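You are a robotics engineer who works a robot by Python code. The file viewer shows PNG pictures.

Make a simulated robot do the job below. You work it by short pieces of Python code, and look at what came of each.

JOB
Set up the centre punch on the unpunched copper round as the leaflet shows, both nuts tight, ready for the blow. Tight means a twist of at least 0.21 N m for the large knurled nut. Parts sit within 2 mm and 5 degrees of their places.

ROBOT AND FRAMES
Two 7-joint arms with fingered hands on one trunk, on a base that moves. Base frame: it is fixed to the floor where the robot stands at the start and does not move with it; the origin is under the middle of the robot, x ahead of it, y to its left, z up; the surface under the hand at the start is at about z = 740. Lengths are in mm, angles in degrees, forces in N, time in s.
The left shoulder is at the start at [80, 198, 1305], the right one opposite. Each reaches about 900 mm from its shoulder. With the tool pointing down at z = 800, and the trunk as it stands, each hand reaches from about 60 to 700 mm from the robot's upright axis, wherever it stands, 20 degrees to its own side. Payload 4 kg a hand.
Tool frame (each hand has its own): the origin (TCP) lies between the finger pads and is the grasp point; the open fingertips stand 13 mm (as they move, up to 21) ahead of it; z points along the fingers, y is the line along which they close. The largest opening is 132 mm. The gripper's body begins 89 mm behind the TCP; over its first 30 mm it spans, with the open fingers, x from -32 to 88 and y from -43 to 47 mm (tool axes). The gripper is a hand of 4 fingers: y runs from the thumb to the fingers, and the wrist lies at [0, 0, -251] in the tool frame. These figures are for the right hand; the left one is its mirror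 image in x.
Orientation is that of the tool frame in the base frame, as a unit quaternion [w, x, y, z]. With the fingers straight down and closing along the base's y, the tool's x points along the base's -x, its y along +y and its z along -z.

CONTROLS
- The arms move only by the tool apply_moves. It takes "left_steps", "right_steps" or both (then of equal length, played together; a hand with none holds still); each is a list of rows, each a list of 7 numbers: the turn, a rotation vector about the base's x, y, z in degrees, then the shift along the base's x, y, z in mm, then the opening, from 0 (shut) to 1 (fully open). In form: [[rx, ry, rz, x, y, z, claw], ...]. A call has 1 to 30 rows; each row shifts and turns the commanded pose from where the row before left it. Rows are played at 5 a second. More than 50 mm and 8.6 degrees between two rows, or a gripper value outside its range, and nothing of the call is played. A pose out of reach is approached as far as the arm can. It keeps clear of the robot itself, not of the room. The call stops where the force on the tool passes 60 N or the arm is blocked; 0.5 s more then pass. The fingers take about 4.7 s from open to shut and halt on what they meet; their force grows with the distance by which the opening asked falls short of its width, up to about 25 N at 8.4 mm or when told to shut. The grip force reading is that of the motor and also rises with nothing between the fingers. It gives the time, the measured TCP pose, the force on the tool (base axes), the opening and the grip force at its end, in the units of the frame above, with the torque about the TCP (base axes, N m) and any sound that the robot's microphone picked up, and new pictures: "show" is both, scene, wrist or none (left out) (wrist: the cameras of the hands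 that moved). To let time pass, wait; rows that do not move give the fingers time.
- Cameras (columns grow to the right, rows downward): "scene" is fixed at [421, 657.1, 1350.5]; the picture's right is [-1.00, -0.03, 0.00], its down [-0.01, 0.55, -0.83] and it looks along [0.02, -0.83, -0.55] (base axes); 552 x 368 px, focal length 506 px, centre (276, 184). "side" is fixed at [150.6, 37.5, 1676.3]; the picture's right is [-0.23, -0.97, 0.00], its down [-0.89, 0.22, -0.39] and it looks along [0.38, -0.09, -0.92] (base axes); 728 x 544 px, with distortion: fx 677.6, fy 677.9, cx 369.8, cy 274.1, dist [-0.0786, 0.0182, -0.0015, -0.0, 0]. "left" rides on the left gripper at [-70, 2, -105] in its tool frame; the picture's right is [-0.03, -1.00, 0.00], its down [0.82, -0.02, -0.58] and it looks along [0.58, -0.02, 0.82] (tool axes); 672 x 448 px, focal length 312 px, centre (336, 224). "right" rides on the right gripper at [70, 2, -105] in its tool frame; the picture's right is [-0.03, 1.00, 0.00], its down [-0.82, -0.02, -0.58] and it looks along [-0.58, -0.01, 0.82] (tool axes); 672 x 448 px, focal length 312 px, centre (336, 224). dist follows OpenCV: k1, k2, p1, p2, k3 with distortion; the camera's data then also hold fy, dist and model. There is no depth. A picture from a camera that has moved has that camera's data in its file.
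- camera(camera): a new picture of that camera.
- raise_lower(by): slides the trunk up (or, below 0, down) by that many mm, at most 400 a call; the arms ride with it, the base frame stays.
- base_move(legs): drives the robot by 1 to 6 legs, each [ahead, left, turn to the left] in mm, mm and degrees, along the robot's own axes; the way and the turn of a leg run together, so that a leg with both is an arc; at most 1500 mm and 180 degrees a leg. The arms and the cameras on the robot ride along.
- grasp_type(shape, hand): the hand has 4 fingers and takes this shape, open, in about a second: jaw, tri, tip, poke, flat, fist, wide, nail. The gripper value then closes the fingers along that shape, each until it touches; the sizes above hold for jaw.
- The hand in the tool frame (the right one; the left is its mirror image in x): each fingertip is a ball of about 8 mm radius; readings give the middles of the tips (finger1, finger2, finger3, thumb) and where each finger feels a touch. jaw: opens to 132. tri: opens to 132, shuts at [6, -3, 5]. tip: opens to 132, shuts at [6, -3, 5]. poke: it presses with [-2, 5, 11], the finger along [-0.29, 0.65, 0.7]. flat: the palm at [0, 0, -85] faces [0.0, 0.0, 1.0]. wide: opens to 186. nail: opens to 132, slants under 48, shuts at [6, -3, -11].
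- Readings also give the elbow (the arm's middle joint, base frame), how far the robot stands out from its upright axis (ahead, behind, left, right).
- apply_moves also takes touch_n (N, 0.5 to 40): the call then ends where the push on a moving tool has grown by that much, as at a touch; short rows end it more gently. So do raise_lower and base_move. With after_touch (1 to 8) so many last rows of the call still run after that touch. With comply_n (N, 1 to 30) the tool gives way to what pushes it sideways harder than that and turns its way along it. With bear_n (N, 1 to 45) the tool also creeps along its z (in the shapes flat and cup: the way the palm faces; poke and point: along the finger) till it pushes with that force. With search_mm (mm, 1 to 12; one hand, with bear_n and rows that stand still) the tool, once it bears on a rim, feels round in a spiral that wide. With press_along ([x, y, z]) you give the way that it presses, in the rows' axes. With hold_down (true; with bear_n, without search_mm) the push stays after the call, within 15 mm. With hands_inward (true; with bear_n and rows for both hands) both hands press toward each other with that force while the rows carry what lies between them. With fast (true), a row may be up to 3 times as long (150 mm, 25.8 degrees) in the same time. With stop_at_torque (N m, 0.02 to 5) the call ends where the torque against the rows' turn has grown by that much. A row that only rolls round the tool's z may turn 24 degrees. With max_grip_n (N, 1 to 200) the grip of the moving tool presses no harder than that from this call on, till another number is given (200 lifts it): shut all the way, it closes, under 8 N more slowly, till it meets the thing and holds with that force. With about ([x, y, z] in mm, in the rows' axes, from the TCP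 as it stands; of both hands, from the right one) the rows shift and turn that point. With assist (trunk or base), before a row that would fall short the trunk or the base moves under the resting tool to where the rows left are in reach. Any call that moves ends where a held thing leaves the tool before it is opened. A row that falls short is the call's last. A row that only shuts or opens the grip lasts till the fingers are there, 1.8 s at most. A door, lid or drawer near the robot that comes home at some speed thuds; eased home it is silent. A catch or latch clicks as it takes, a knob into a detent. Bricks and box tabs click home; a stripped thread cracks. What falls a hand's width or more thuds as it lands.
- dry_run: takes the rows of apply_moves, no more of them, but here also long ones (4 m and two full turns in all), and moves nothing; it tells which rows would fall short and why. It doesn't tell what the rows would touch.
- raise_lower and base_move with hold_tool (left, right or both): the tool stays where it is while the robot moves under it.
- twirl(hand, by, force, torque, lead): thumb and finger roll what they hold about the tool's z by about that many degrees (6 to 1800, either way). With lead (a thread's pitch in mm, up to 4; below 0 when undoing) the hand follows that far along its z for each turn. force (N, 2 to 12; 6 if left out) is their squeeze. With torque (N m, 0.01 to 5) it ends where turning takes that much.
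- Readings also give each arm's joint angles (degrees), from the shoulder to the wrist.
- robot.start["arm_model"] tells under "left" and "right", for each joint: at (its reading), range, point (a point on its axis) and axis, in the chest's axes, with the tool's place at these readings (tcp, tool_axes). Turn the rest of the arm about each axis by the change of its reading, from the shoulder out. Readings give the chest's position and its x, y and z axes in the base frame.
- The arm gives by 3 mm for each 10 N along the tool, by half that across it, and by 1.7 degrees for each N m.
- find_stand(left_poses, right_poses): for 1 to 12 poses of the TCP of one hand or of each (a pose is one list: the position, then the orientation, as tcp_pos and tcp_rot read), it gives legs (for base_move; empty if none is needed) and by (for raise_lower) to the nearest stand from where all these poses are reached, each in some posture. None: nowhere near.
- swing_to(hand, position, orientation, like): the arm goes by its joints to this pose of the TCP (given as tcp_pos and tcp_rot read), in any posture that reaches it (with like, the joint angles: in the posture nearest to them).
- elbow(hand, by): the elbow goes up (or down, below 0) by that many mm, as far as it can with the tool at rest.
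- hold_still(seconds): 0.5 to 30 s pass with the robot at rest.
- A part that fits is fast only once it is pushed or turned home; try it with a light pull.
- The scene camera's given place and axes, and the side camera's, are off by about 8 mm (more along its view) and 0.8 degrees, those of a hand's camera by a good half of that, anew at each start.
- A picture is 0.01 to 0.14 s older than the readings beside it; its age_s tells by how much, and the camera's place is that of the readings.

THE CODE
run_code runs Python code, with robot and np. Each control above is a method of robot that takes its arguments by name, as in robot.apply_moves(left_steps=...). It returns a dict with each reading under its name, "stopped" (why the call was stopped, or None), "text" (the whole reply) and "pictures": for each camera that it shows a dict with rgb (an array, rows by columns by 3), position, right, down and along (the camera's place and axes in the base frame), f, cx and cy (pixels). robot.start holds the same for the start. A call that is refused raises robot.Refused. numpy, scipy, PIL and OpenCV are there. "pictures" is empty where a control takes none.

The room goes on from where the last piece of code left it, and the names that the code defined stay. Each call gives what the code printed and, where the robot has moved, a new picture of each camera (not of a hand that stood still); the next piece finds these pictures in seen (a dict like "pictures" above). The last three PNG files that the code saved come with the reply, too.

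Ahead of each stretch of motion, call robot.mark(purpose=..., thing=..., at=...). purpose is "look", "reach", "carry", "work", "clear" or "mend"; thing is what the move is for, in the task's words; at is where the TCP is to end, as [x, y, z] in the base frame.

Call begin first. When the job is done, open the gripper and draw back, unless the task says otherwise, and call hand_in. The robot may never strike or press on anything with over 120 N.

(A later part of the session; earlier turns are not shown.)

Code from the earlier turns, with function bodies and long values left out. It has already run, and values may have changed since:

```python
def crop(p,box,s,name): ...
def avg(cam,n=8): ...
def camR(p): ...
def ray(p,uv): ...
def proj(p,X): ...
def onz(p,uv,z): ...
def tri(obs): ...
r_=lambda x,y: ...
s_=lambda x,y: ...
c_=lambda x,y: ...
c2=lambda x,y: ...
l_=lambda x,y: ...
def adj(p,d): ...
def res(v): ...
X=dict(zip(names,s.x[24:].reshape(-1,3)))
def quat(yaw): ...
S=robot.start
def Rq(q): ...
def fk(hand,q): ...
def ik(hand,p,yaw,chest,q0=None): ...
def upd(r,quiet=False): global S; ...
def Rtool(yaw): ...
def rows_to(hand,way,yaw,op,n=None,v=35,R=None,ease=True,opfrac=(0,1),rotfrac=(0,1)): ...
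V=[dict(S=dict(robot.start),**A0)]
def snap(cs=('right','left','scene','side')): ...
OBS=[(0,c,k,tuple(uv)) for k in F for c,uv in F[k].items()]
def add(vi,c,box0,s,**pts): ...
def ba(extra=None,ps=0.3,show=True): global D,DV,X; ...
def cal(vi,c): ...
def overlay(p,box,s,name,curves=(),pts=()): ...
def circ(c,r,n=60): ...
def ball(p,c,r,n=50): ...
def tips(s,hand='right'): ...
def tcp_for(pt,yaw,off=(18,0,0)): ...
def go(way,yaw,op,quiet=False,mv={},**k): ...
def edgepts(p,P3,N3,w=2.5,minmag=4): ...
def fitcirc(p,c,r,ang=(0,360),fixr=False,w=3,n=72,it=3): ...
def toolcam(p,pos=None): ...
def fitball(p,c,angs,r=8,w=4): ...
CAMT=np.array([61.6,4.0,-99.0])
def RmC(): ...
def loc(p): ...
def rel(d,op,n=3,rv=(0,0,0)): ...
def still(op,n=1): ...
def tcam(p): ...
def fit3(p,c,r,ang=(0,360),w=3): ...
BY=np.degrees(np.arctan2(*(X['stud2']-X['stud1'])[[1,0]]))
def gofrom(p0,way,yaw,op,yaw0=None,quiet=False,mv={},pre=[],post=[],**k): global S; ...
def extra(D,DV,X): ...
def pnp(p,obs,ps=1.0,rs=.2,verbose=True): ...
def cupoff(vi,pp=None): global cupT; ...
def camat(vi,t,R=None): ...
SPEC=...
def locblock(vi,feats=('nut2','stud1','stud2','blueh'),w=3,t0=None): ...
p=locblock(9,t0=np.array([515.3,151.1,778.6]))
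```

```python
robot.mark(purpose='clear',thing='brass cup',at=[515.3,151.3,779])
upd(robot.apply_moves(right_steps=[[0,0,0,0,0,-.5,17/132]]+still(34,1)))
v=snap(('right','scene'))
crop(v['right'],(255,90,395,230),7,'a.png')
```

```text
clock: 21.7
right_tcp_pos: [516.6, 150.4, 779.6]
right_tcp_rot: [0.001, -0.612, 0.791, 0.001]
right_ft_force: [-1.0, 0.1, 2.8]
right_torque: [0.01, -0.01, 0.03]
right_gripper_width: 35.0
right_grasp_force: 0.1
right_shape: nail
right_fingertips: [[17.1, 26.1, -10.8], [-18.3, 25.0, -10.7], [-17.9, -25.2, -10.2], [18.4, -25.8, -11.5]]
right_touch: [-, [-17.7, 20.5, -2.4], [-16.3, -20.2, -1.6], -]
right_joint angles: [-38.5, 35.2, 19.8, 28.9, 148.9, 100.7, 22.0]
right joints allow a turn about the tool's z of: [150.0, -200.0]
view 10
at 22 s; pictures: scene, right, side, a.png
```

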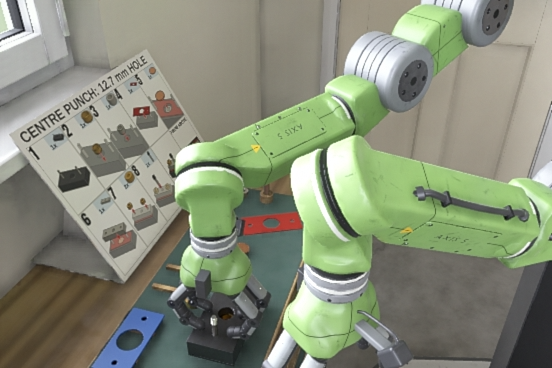

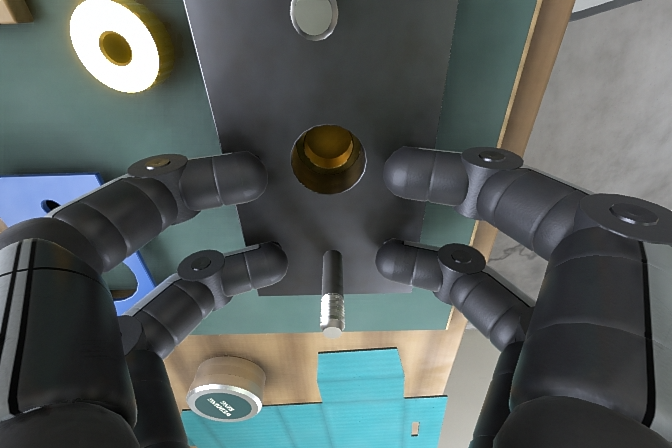

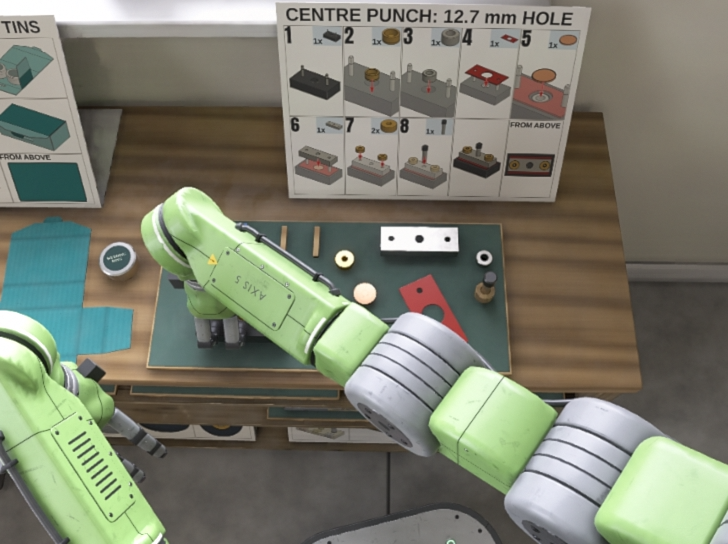

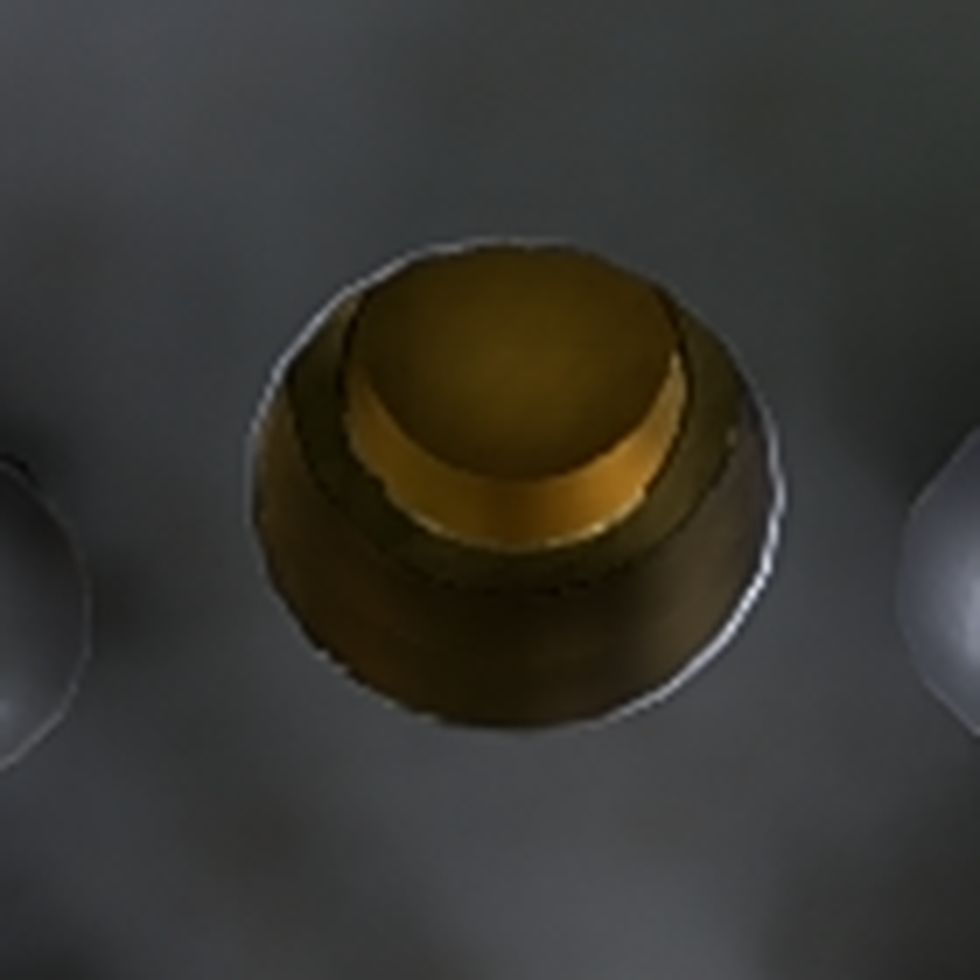

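```python
p=locblock(10,feats=('nut2','stud1','stud2')); t,R=loc(p); print(t,np.degrees((R*Rtool(BY).inv()).as_rotvec()))
print('bore',fitcirc(p,X['bore'],12.27,w=1.5),X['bore'])
for dz in(13,14,15,16): print(dz,fitcirc(p,X['bore']-[0,0,dz],8.97,(10,140),fixr=True,w=3))
tgt=tcp_for([*X['die'][:2],826],-73,(19,0,0))
robot.mark(purpose='reach',thing='steel die',at=tgt.tolist())
S['right_tcp_pos']=list(t); S['right_tcp_rot']=quat(BY)
rows=rows_to('right',[t+[0,0,70],[tgt[0],tgt[1]+60,850],tgt],-73,34,n=30,rotfrac=(.2,1),ease=True)
# even out the turn so that no row exceeds the limit
def spread(rows,total,i0,i1):
    n=i1-i0; w=np.minimum(1,np.minimum(np.arange(n)+1,n-np.arange(n))/3.); w/=w.sum()
    for i,r in enumerate(rows): r[0]=r[1]=0; r[2]=total*w[i-i0] if i0<=i<i1 else 0
    return rows
rows=spread(rows_to('right',[t+[0,0,70],[tgt[0],tgt[1]+60,850],tgt],-73,34,n=25),-73-BY,5,25)
print(np.cumsum(np.array(rows),0)[:8,2:6])
dr=robot.dry_run(right_steps=rows)['text']; print(dr)
if dr.startswith('every'):
    upd(robot.apply_moves(right_steps=rows))
    v=snap(); p=cal(11,'right')
    overlay(p,(0,0,672,448),2,'a.png',[circ(X['die'],12),circ(X['punch'],8)],[X[k] for k in('barh1','barc','redD','redh2','redA','redh1','mat')])
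```

```text
loc [('nut2', 0.05, 66), ('stud1', 0.01, 41), ('stud2', 0.04, 72)] 0.04
[516.05 150.31 778.62] [ 0.16 -0.12  0.05]
bore (array([510.96, 132.34, 780.21]), np.float64(12.39), np.float64(0.07), 70) [510.7  132.33 780.21]
13 (array([511.02, 132.02, 767.21]), 8.97, np.float64(0.05), 26)
14 (array([511.19, 132.47, 766.21]), 8.97, np.float64(0.05), 26)
15 (array([511.34, 132.93, 765.21]), 8.97, np.float64(0.06), 26)
16 (array([511.5 , 133.39, 764.21]), 8.97, np.float64(0.07), 26)
[[  0.     0.     0.     2.14]
 [  0.     0.     0.     8.33]
 [  0.     0.     0.    18.22]
 [  0.     0.     0.    31.45]
 [  0.     0.02  -0.82  47.59]
 [ -2.75   0.27 -10.71  63.26]
 [ -8.24   0.76 -30.19  70.12]
 [-16.49   1.35 -53.26  70.22]]
every row is in reach
right fingertips at the last pose, as now bent (base frame): [[544.0, -223.0, 838.0], [554.0, -257.0, 838.0], [506.0, -272.0, 838.0], [494.0, -238.0, 838.0]]
clock: 27.1
right_tcp_pos: [525.5, -247.0, 826.4]
right_tcp_rot: [-0.001, 0.592, 0.806, 0.0]
right_ft_force: [-0.3, -0.7, -0.7]
right_torque: [-0.01, -0.01, -0.03]
right_gripper_width: 34.0
right_grasp_force: 0.1
right_shape: nail
right_fingertips: [[17.7, 24.9, -11.2], [-18.3, 25.0, -10.7], [-17.9, -25.2, -10.2], [18.0, -25.2, -10.4]]
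right_joint angles: [6.4, 2.5, 36.6, 66.2, 130.8, 133.3, 107.1]
right joints allow a turn about the tool's z of: [70.0, -290.0]
view 11
at 27 s; pictures: scene, right, side, a.png
```

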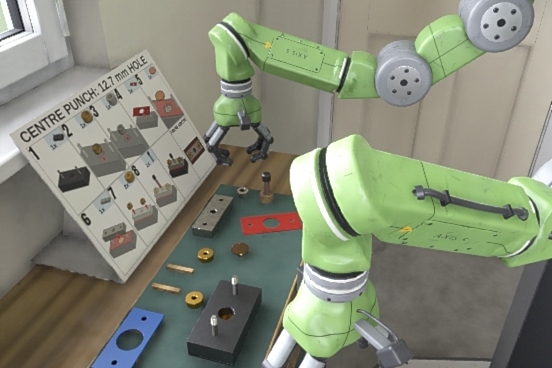

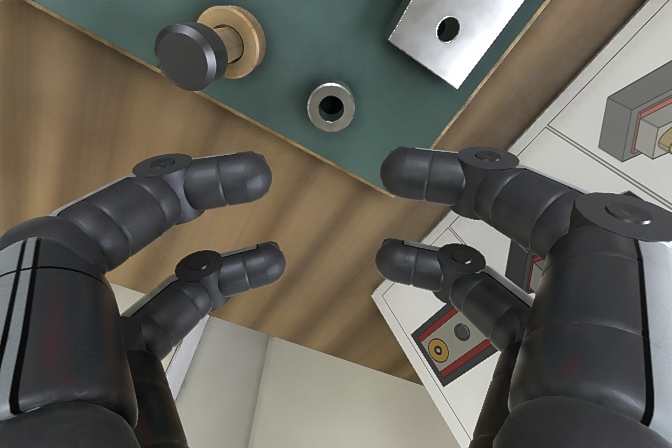

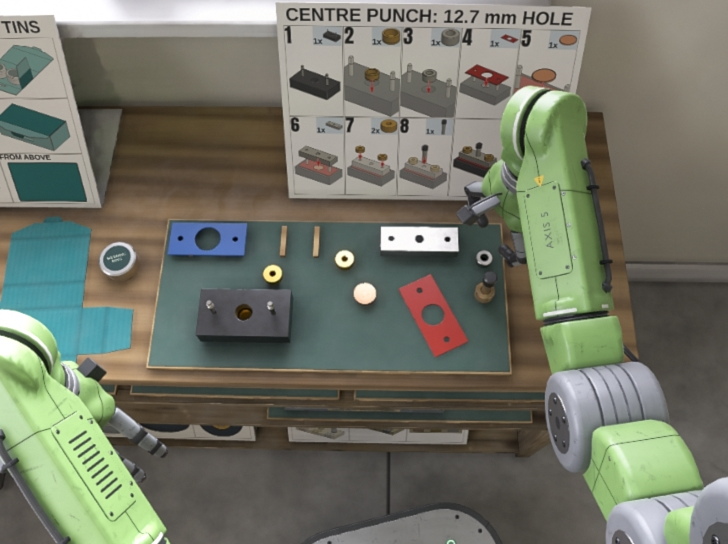

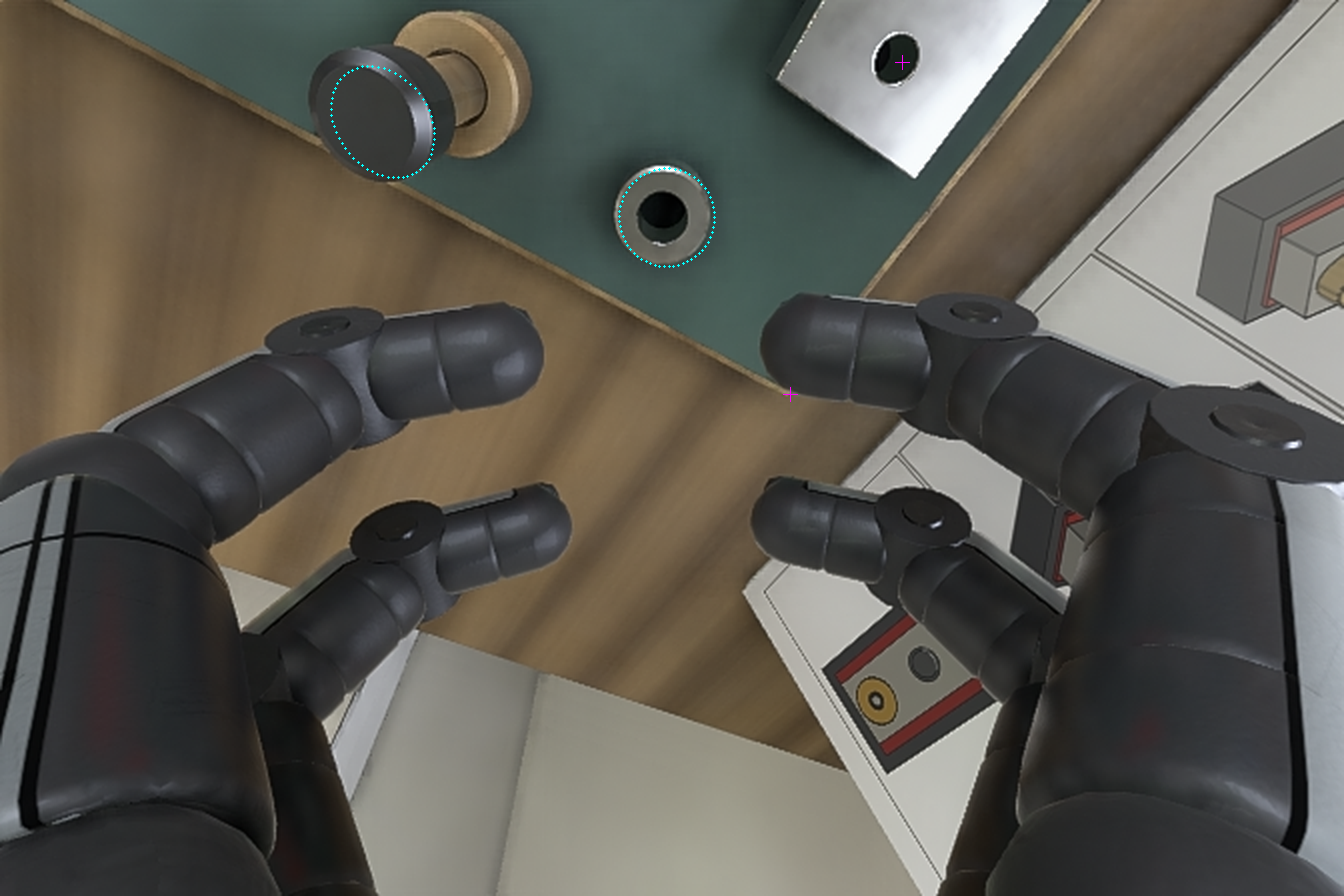

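```python
p=cal(11,'right')
for k,r,uv in(('die',12,(331.5,108)),('barh1',4.5,(448,29.5)),('punch',7.5,(184,61))):
    f=fitcirc(p,onz(p,uv,X[k][2]),r,w=2); print(k,f,X[k]); OBS.append((11,'right',k,tuple(proj(p,f[0])[0])))
add(11,'right',(0,0),2,leafBR=(743,592))
p10=locblock(10,feats=('nut2','stud1','stud2'))
for k in('nut2','stud1','stud2'): OBS.append((10,'right',k,tuple(proj(p10,X[k])[0])))
OBS.append((10,'right','bore',tuple(proj(p10,fitcirc(p10,X['bore'],12.27,w=1.5)[0])[0])))
ba(extra,ps=.6)
p=cal(11,'right'); t,R=loc(p); print(t,np.degrees((R*Rtool(-73).inv()).as_rotvec()))
print(fitcirc(p,X['die'],12),fitcirc(p,X['die'],6.4))
for k,q in dict(punch=X['punch'],c1=onz(p,(388,40),X['barc'][2]),c2=onz(p,(458,89.5),X['barc'][2])).items(): print(k,q,R.inv().apply(q-X['die']))
overlay(p,(140,0,380,140),6,'a.png',[circ(X['die'],12),circ(X['die']-[0,0,14],12),circ(X['punch'],7.5),circ(X['punch']-[0,0,2],9.5),circ(X['punch']-[0,0,16],9.5),circ([*X['punch'][:2],768.5],14),circ([*X['punch'][:2],768.5],6.35)])
```

```text
die (array([ 517.68, -228.12,  763.22]), np.float64(11.97), np.float64(0.05), 72) [ 519.01 -228.43  763.22]
barh1 (array([ 556.87, -181.82,  769.24]), np.float64(4.55), np.float64(0.08), 72) [ 558.26 -182.    769.24]
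punch (array([ 465.31, -213.53,  813.29]), np.float64(7.65), np.float64(0.03), 61) [ 467.98 -213.3   813.29]
loc [('nut2', 0.05, 66), ('stud1', 0.01, 41), ('stud2', 0.04, 72)] 0.04
0 right rms 0.18 []
0 scene rms 0.25 []
0 left rms 0.05 []
0 side rms 0.18 []
1 right rms 0.19 []
1 left rms 0.2 [('redC', [-0.1, 0.7])]
1 side rms 0.2 []
2 right rms 0.06 []
4 right rms 0.11 []
3 right rms 0.03 []
5 right rms 0.15 []
11 right rms 0.04 []
10 right rms 0.14 []
{'scene': array([ 0.06,  0.07, -5.26,  0.88, -0.2 , -0.37]), 'side': array([-0.76, -1.81, -0.8 ,  0.12,  0.12,  0.18]), 'right': array([2.42, 2.52, 9.16, 0.17, 0.01, 0.34]), 'left': array([-0.82,  0.11,  0.53,  0.12, -0.01, -0.28])} [0.41 0.5  0.54 0.13 0.12 0.12]
{(0, 'left'): array([-0.01, -0.12, -0.03,  0.04,  0.  , -0.04]), (0, 'right'): array([ 0.01, -0.24, -0.16,  0.  , -0.02,  0.05]), (1, 'left'): array([-0.03,  0.13,  0.04, -0.  , -0.01, -0.02]), (1, 'right'): array([ 0.58, -0.17,  0.14,  0.06,  0.07, -0.03]), (2, 'right'): array([-0.2 ,  0.04,  0.51,  0.04, -0.02, -0.07]), (3, 'right'): array([-0.59, -0.02, -0.44,  0.01, -0.07, -0.01]), (4, 'right'): array([ 0.38,  0.25, -0.12, -0.04,  0.1 ,  0.04]), (5, 'right'): array([-0.2 , -0.55, -0.79, -0.04, -0.  , -0.03]), (10, 'right'): array([ 0.17,  0.46,  0.43,  0.05, -0.03,  0.08]), (11, 'right'): array([ 0.19, -0.05,  0.1 , -0.04, -0.01,  0.04])}
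barc [ 567.72 -141.31  769.59] [0.69 0.61 0.92]
barh1 [ 557.4  -181.87  769.56] [0.66 0.53 0.94]
barh2 [ 578.4  -100.58  769.63] [0.67 0.6  0.92]
baseA [527.69  60.99 780.48] [0.58 0.57 0.81]
baseB [460.43  78.7  780.49] [0.46 0.53 0.78]
baseBb [460.29  78.36 751.21] [0.47 0.55 0.84]
baseC [493.   203.32 780.33] [0.59 0.66 0.8 ]
baseCb [493.02 203.06 751.17] [0.65 0.73 0.89]
baseD [560.34 185.83 780.45] [0.64 0.67 0.81]
blueh [638.46 127.41 759.44] [0.8  0.66 0.94]
blueh2 [659.76 208.7  759.32] [0.87 0.79 0.95]
bore [510.43 131.99 780.49] [0.51 0.53 0.78]
cu [506.22 -42.22 759.62] [0.51 0.44 0.86]
die [ 518.2  -228.    763.54] [0.64 0.58 1.12]
hold [443.45  -5.28 760.62] [0.43 0.43 0.86]
leafBL [697.08  34.76 744.06] [1.07 0.78 1.26]
leafBR [ 591.68 -371.9   744.99] [1.15 1.27 1.47]
mat [ 571.47 -273.5   751.13] [0.9  0.83 0.87]
mat2 [ 342.58 -215.28  751.13] [0.6  0.59 0.92]
nut1 [566.26 -26.3  761.06] [0.61 0.56 0.88]
nut2 [568.45  82.68 761.08] [0.59 0.55 0.89]
punch [ 466.46 -212.95  814.72] [0.57 0.48 0.89]
redA [ 402.74 -169.31  752.34] [0.56 0.55 0.94]
redB [ 391.14 -117.04  752.19] [0.49 0.49 0.92]
redC [504.25 -92.8  752.07] [0.61 0.56 0.93]
redD [ 515.5  -145.42  752.39] [0.65 0.57 0.92]
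redc [ 452.97 -131.03  752.23] [0.58 0.52 0.89]
redh1 [ 412.46 -140.03  752.28] [0.53 0.52 0.92]
redh2 [ 494.46 -122.4   752.19] [0.58 0.56 0.9 ]
stick1a [629.77   2.49 757.4 ] [0.83 0.66 1.06]
stick1b [582.58  14.66 757.22] [0.74 0.62 1.05]
stud1 [499.88  91.42 817.19] [0.46 0.48 0.74]
stud2 [520.98 172.3  817.1 ] [0.56 0.61 0.74]
[ 523.22 -246.33  826.03] [-0.08  0.1   0.29]
(array([ 518.22, -227.98,  763.54]), np.float64(11.94), np.float64(0.05), 72) (array([ 518.32, -228.22,  763.54]), np.float64(6.35), np.float64(0.05), 72)
punch [ 466.46 -212.95  814.72] [ 29.7  -45.04 -51.11]
c1 [ 534.06 -192.21  769.59] [29.46 25.77 -6.13]
c2 [ 572.81 -202.24  769.59] [ 8.36 59.79 -6.18]
at 27 s; pictures: a.png
```

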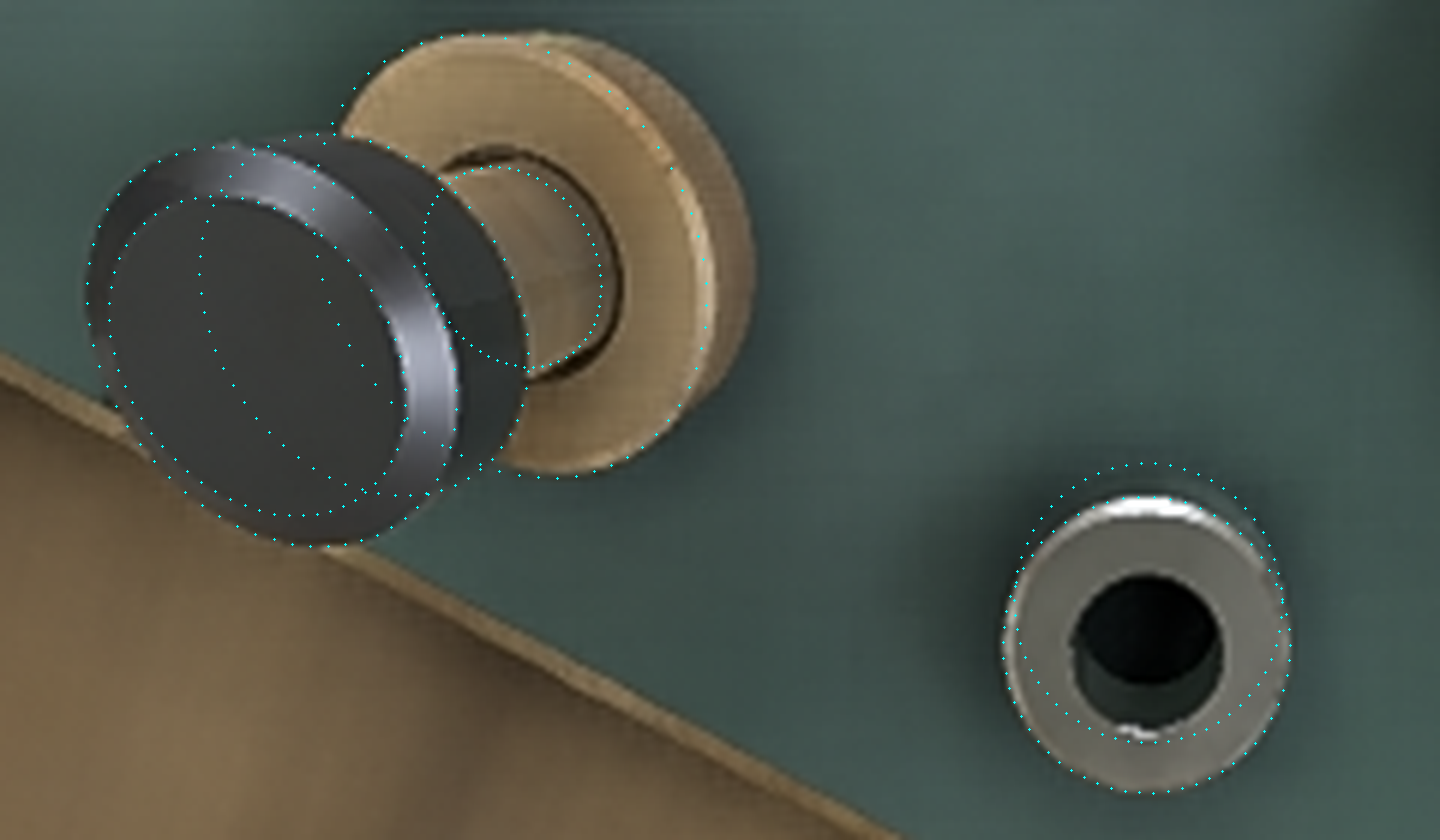

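```python
PIN=np.array([18.8,0,-10.3])
d=X['die']+[0,0,-1.5]-(t+R.apply(PIN)); print(d)
robot.mark(purpose='reach',thing='steel die',at=(t+d).tolist())
upd(robot.apply_moves(right_steps=rel(d,34,7)))
v=snap(('right',)); pt=tcam(v['right'])
print(fit3(pt,PIN+[0,0,-1.5],11.95,w=6),fit3(pt,PIN+[0,0,-1.5],6.35,w=6))
overlay(pt,(200,40,520,300),4,'a.png',[circ(PIN+[0,0,-1.5],12)])
```

```text
[  0.55   0.36 -74.27]
clock: 28.8
right_tcp_pos: [525.3, -247.6, 753.0]
right_tcp_rot: [-0.001, 0.592, 0.806, 0.0]
right_ft_force: [-0.2, 0.5, -0.7]
right_torque: [-0.05, -0.02, 0.02]
right_gripper_width: 34.0
right_grasp_force: 0.1
right_shape: nail
right_fingertips: [[17.7, 24.9, -11.2], [-18.3, 25.0, -10.7], [-17.9, -25.2, -10.2], [18.0, -25.2, -10.4]]
right_joint angles: [6.5, 7.2, 24.4, 62.9, 141.4, 115.8, 117.6]
right joints allow a turn about the tool's z of: [50.0, -300.0]
view 12
(array([19.22, -0.33, -9.55]), np.float64(0.08), 71) (array([ 19.52,  -0.15, -11.25]), np.float64(0.04), 72)
at 29 s; pictures: scene, right, side, a.png
```

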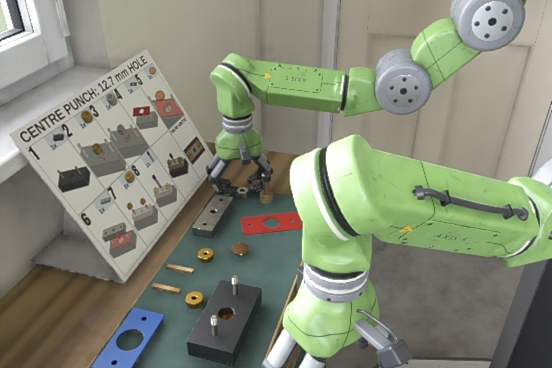

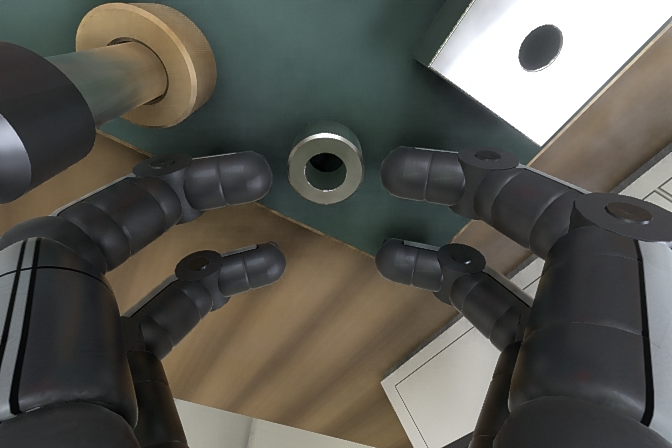

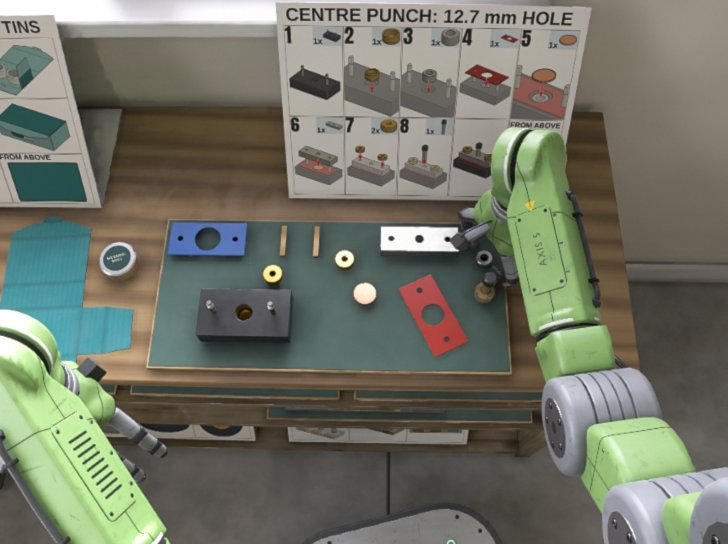

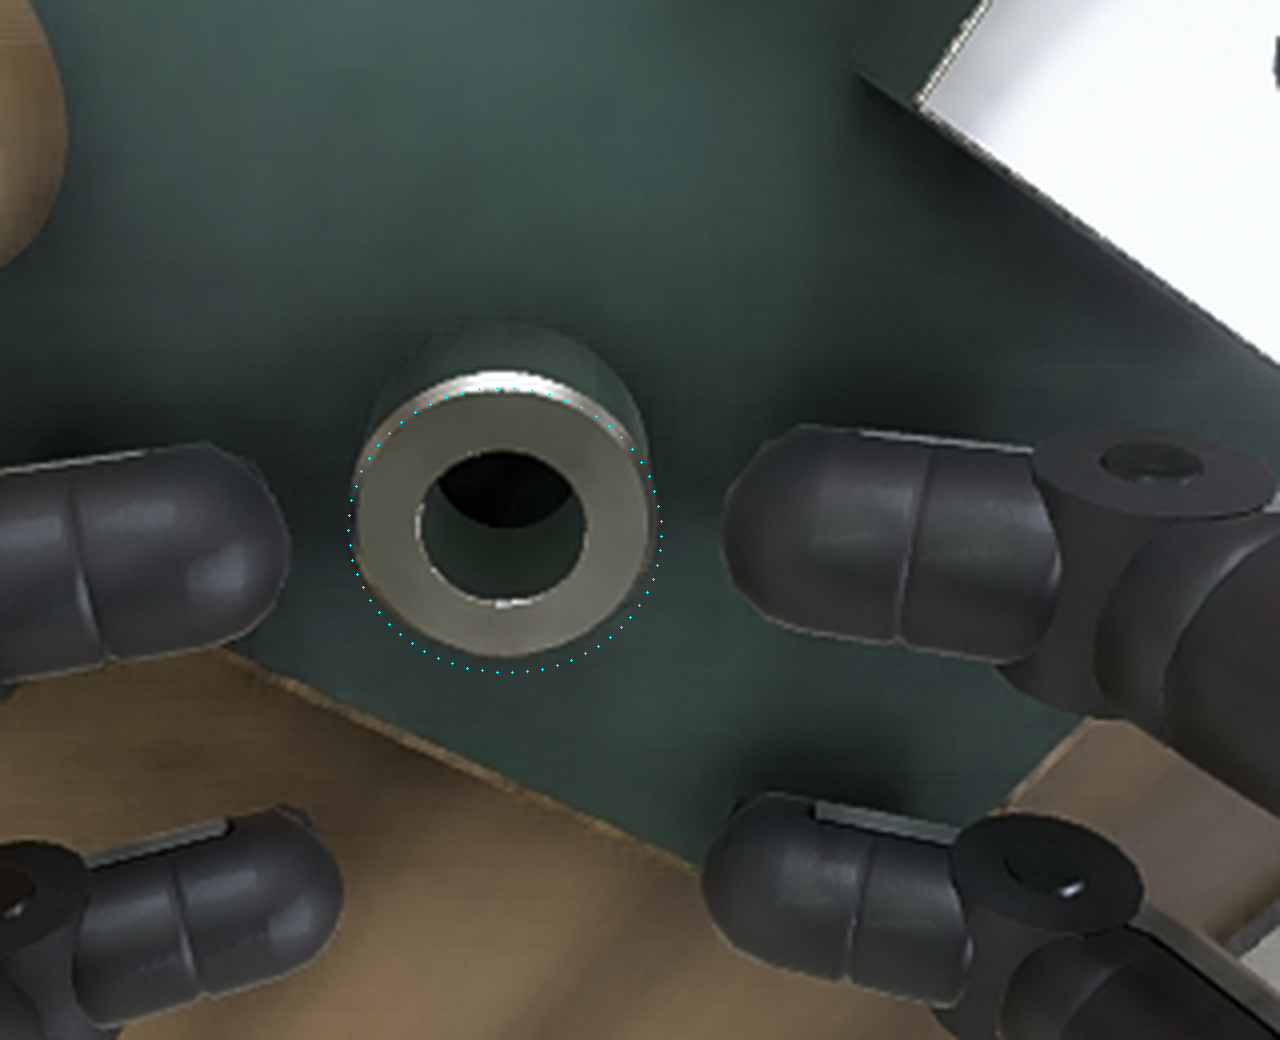

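```python
r=upd(robot.apply_moves(right_steps=[[0,0,0,-.1,.4,-.8,34/132]]+still(16,1),max_grip_n=5))
v=snap(('right',)); pt=tcam(v['right']); dieT=fit3(pt,PIN+[.3,0,-1.5],6.35,w=5)[0]; print(dieT,fit3(pt,PIN+[.3,0,-.5],11.95,[(-65,65),(115,245)],w=4))
crop(pt,(255,100,395,230),7,'a.png')
tc=r.get('right_touch'); print(tc)
```

```text
clock: 30.5
right_tcp_pos: [525.0, -246.7, 751.3]
right_tcp_rot: [0.0, 0.592, 0.806, -0.001]
right_ft_force: [-0.3, -0.8, -0.7]
right_torque: [-0.02, -0.02, 0.0]
right_gripper_width: 16.4
right_grasp_force: 4.1
right_shape: nail
right_fingertips: [[18.6, 15.4, -11.0], [-17.7, 9.9, -13.1], [-17.6, -10.7, -13.1], [17.8, -18.7, -10.9]]
right_touch: [[18.8, 10.0, -10.7], -, -, [18.4, -12.7, -11.5]]
right_joint angles: [6.5, 7.1, 24.3, 62.9, 141.5, 115.6, 117.7]
right joints allow a turn about the tool's z of: [50.0, -300.0]
view 13
[ 20.28  -1.24 -13.28] (array([ 19.99,  -1.38, -11.97]), np.float64(0.04), 52)
[[18.8, 10.0, -10.7], None, None, [18.4, -12.7, -11.5]]
at 30 s; pictures: scene, right, side, a.png
```

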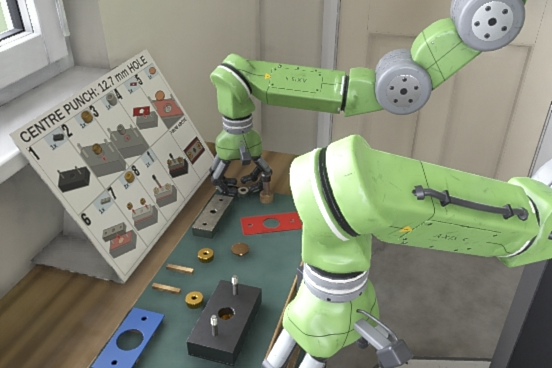

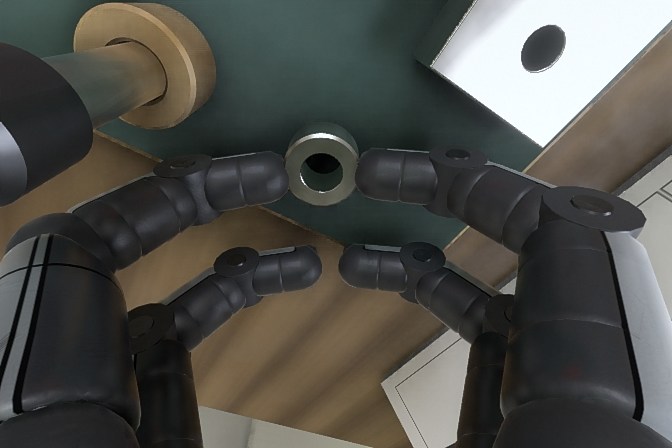

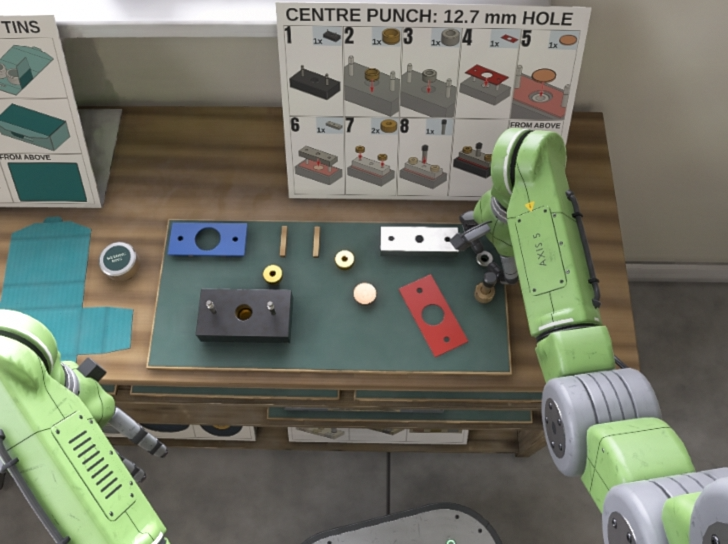

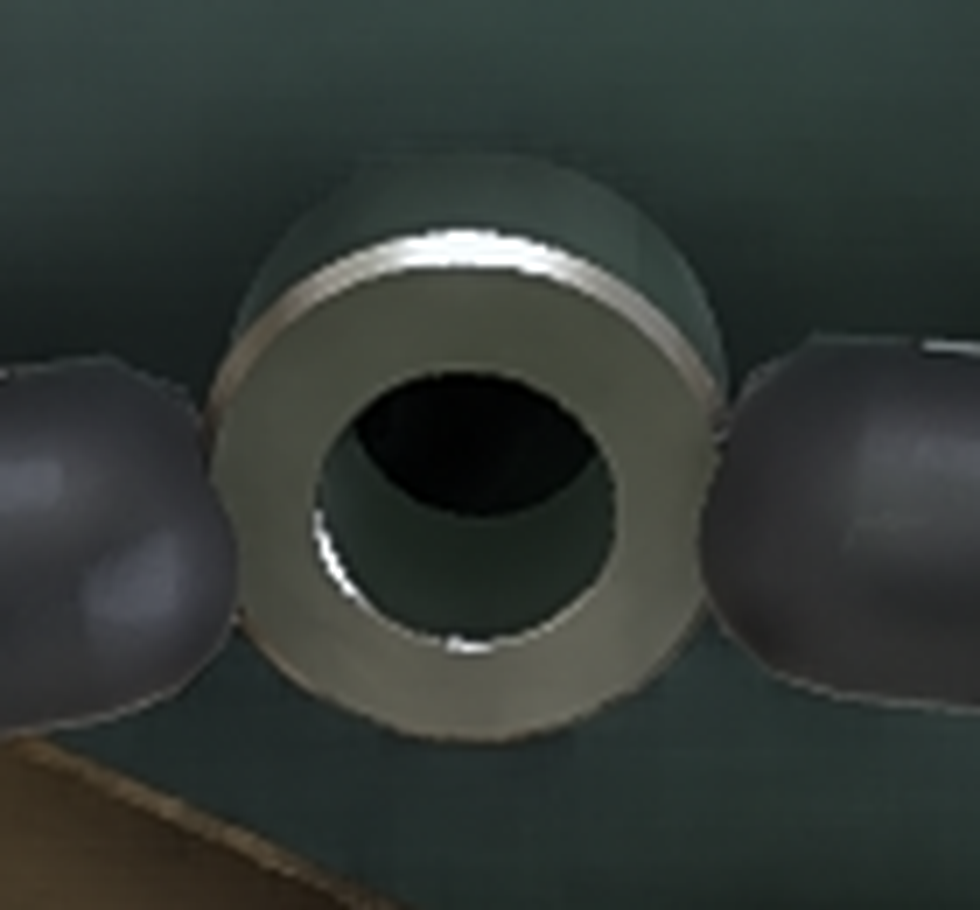

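```python
def tnow(vi):
    return (loc(cal(vi,'right'))[0]+np.array(V[vi]['S']['right_tcp_pos'])+[0,0,-.4])/2
t=X['die']-Rtool(-72.7).apply([19.8,-.5,-12.6]); print(t,tnow(13))
tgt=tcp_for([*X['bore'][:2],822],BY,(19.8,-.6,0))
S['right_tcp_pos']=list(t)
rows=spread(rows_to('right',[t+[0,0,92],tgt+[0,-50,20],tgt],BY,16,n=26),BY+72.65,6,26)
print(np.cumsum(np.array(rows),0)[:9,2:6])
robot.mark(purpose='carry',thing='steel die',at=tgt.tolist())
dr=robot.dry_run(right_steps=rows)['text']; print(dr)
if dr.startswith('every'):
    upd(robot.apply_moves(right_steps=rows+still(16,1)))
    v=snap(('right',)); p=locblock(14,feats=('nut2','stud2','blueh','blueh2'))
    pt=tcam(v['right']); dieT=fit3(pt,PIN+[1,-.5,-2],6.35,w=5)[0]; print(dieT,fit3(pt,PIN+[1,-.5,-1],11.95,[(-65,65),(115,245)],w=4))
    t,R=loc(p); print(t,np.degrees((R*Rtool(BY).inv()).as_rotvec()),X['bore']-t-R.apply(dieT),R.inv().apply(X['stud2']-t))
    overlay(p,(255,80,395,300),5,'a.png',[circ(X['bore'],12.3)])
```

```text
[ 524.57 -246.76  750.94] [ 524.67 -246.7   751.13]
[[ 0.    0.    0.    2.06]
 [ 0.    0.    0.    8.03]
 [ 0.    0.    0.   17.58]
 [ 0.    0.    0.   30.39]
 [ 0.    0.    0.   46.12]
 [ 0.   -0.04  1.43 64.32]
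 [ 2.74 -0.35 12.46 81.44]
 [ 8.22 -0.9  32.27 91.4 ]
 [16.45 -1.58 56.41 91.85]]
every row is in reach
right fingertips at the last pose, as now bent (base frame): [[495.0, 138.0, 833.0], [510.0, 171.0, 836.0], [530.0, 166.0, 836.0], [529.0, 129.0, 833.0]]
clock: 31.9
right_tcp_pos: [523.9, -248.7, 798.8]
right_tcp_rot: [0.001, 0.592, 0.806, 0.0]
right_ft_force: [0.6, -0.4, -0.5]
right_torque: [0.04, 0.03, 0.04]
right_gripper_width: 15.5
right_grasp_force: 0.1
right_shape: nail
right_fingertips: [[17.7, 16.1, -10.2], [-17.6, 14.3, -11.4], [-17.8, -15.1, -10.4], [17.6, -16.0, -10.2]]
right_joint angles: [6.5, 4.2, 31.3, 66.2, 134.9, 126.9, 111.1]
right joints allow a turn about the tool's z of: [60.0, -290.0]
stopped in row 6 (right hand): the held thing left the tool; the commanded pose is now the measured one
view 14
Traceback (most recent call last):
  File "code31", line 13, in <module>
    v=snap(('right',)); p=locblock(14,feats=('nut2','stud2','blueh','blueh2'))
                          ~~~~~~~~^^^^^^^^^^^^^^^^^^^^^^^^^^^^^^^^^^^^^^^^^^^^
  File "code25", line 25, in locblock
    print('loc',best[2],round(best[3],2)); return best[1]
                ~~~~^^^
TypeError: 'NoneType' object is not subscriptable
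at 32 s; pictures: scene, right, side
```

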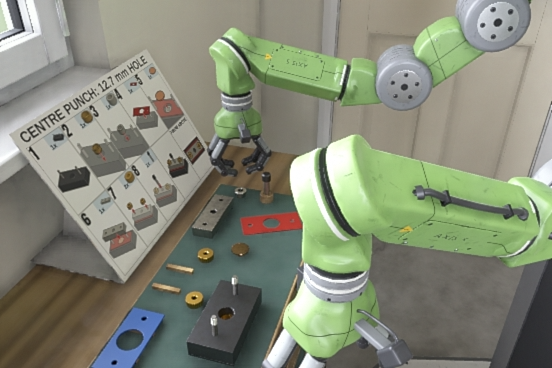

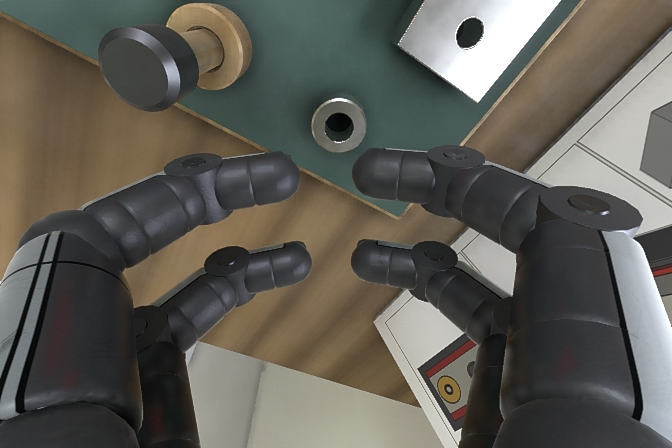

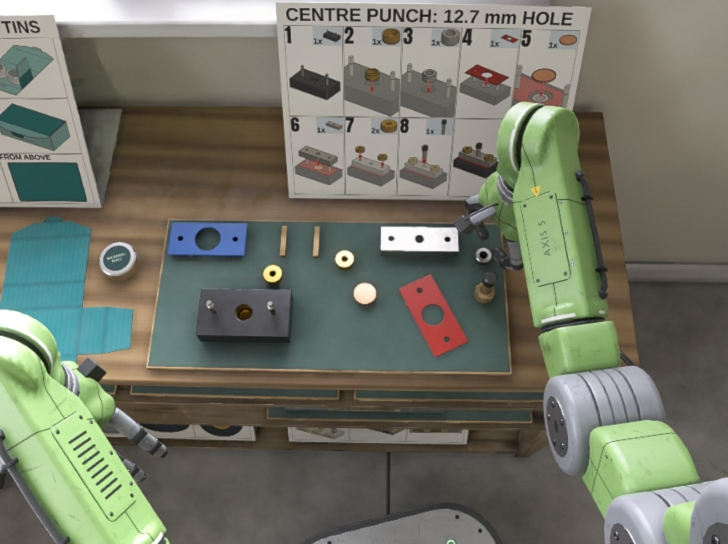

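```python
p=cal(14,'right')
f1=fitcirc(p,onz(p,(469,33),X['barh1'][2]),4.55,w=2); f2=fitcirc(p,onz(p,(135,73),X['punch'][2]),7.55,w=4); print(f1,f2)
p=pnp(p,[(X['barh1'],proj(p,f1[0])[0]),(X['punch'],proj(p,f2[0])[0])])
f=fitcirc(p,onz(p,(339,126),X['die'][2]),6.35,w=3); print(f,fitcirc(p,f[0],11.95)); die=f[0]
t,R=loc(p); print(t,np.degrees((R*Rtool(-73).inv()).as_rotvec()))
for k,q in dict(punch=X['punch'],c1=[534.06,-192.21,769.59],c2=[572.81,-202.24,769.59]).items(): print(k,R.inv().apply(np.array(q)-die),Rtool(-76).inv().apply(np.array(q)-die))
```

```text
(array([ 557.8 , -181.84,  769.56]), np.float64(4.54), np.float64(0.08), 70) (array([ 467.94, -212.59,  814.72]), np.float64(7.44), np.float64(0.02), 65)
pnp [-0.75  0.49 -1.11 -0.02 -0.05  0.02] [ 0.  0. -0. -0.]
(array([ 522.87, -228.22,  763.54]), np.float64(6.29), np.float64(0.06), 72) (array([ 522.7 , -227.92,  763.54]), np.float64(11.85), np.float64(0.08), 71)
[ 524.01 -246.71  798.94] [-0.15 -0.01  0.43]
punch [ 31.33 -49.27 -51.23] [ 28.46 -51.03 -51.18]
c1 [30.99 21.46 -6.14] [32.23 19.57 -6.05]
c2 [ 9.81 55.43 -6.1 ] [13.13 54.75 -6.05]
at 32 s; pictures: none, as the robot has not moved
```

```python
tgt=tcp_for(die+[0,0,-2.8],-76,PIN); d=tgt-t
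robot.mark(purpose='mend',thing='steel die',at=tgt.tolist())
upd(robot.apply_moves(right_steps=rel(d,33,7,rv=(0,0,-3.4))))
v=snap(('right',)); pt=tcam(v['right'])
a=fit3(pt,PIN+[0,0,-1.5],11.95,w=6);b=fit3(pt,PIN+[0,0,-2.5],6.35,w=6); print(a,b)
overlay(pt,(200,40,520,300),4,'a.png',[circ(PIN+[0,0,-1.5],12)])
```

```text
clock: 33.7
right_tcp_pos: [528.3, -248.5, 751.2]
right_tcp_rot: [0.003, 0.615, 0.788, 0.0]
right_ft_force: [-0.1, -0.4, 0.2]
right_torque: [0.01, 0.01, 0.0]
right_gripper_width: 31.7
right_grasp_force: 0.1
right_shape: nail
right_fingertips: [[18.1, 23.8, -9.7], [-18.5, 24.9, -10.8], [-17.6, -25.5, -11.3], [17.7, -24.2, -11.3]]
right_joint angles: [6.4, 8.1, 23.1, 63.0, 141.8, 115.0, 121.4]
right joints allow a turn about the tool's z of: [50.0, -300.0]
view 15
(array([ 18.7 ,  -0.5 , -11.06]), np.float64(0.09), 70) (array([ 19.19,  -0.28, -13.07]), np.float64(0.04), 72)
at 34 s; pictures: scene, right, side, a.png
```

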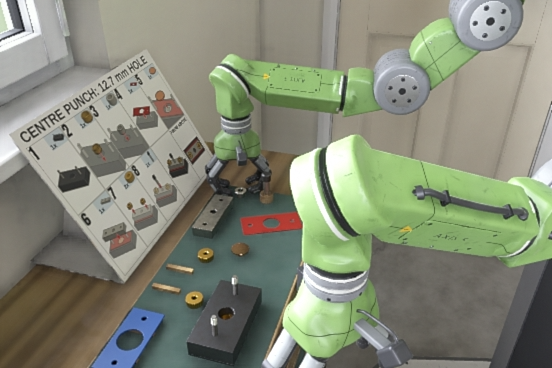

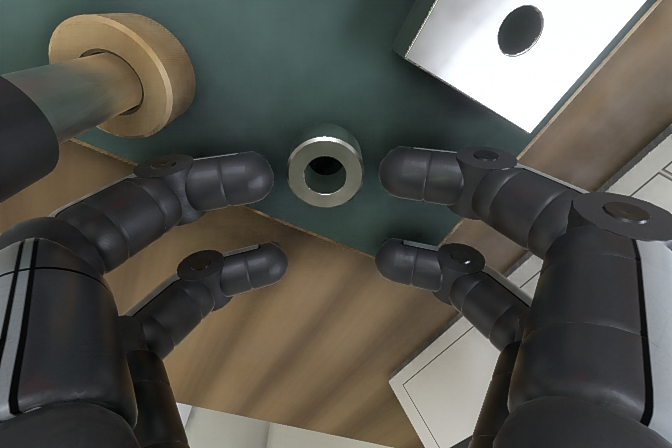

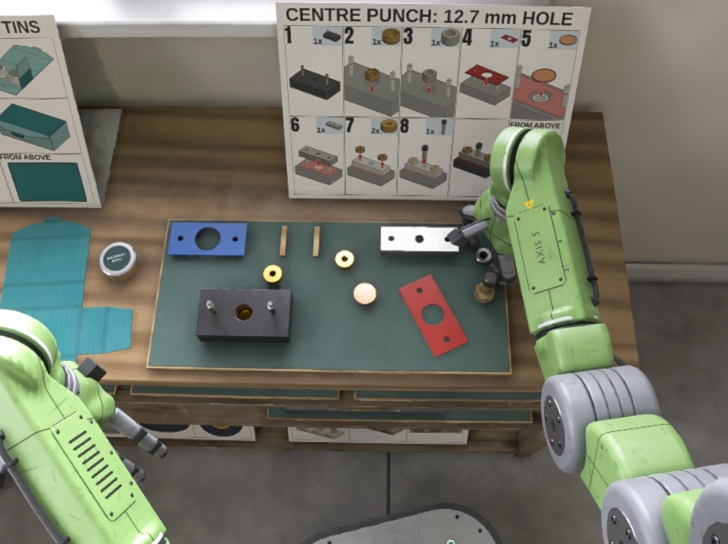

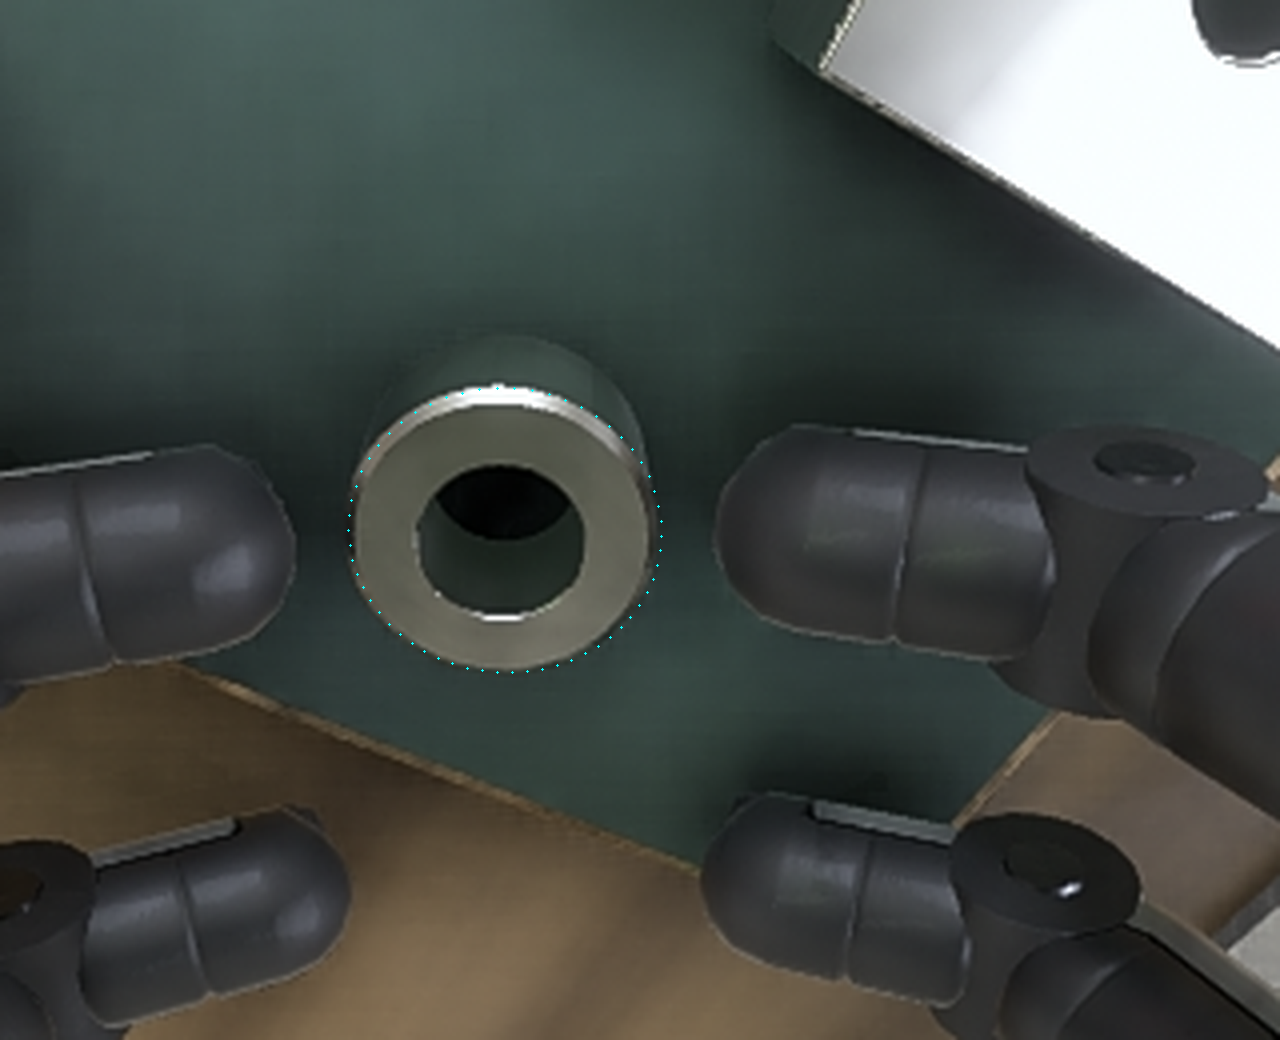

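```python
r=upd(robot.apply_moves(right_steps=still(0,2),max_grip_n=7))
v=snap(('right',)); pt=tcam(v['right']); dieT=fit3(pt,PIN+[.3,0,-2.5],6.35,w=5)[0]; print(dieT,fit3(pt,PIN+[.3,0,-1.5],11.95,[(-65,65),(115,245)],w=4))
crop(pt,(200,40,520,300),4,'a.png')
```

```text
clock: 36.1
right_tcp_pos: [528.3, -248.5, 750.8]
right_tcp_rot: [0.003, 0.615, 0.788, 0.0]
right_ft_force: [-0.1, 0.5, 0.7]
right_mean force: [-0.07, -0.03, 0.13]
right_torque: [0.02, 0.01, -0.01]
right_gripper_width: 8.6
right_grasp_force: 6.8
right_shape: nail
right_fingertips: [[17.7, 17.7, -11.3], [-17.9, 6.1, -11.2], [-18.7, -5.7, -10.8], [19.2, -16.5, -10.5]]
right_touch: [[19.4, 12.8, -11.2], -, -, [20.2, -10.8, -11.2]]
right_joint angles: [6.4, 8.1, 23.1, 63.0, 141.8, 114.9, 121.5]
right joints allow a turn about the tool's z of: [50.0, -300.0]
view 16
[ 20.13   0.61 -13.61] (array([ 19.73,   0.58, -11.8 ]), np.float64(0.03), 52)
at 36 s; pictures: scene, right, side, a.png
```

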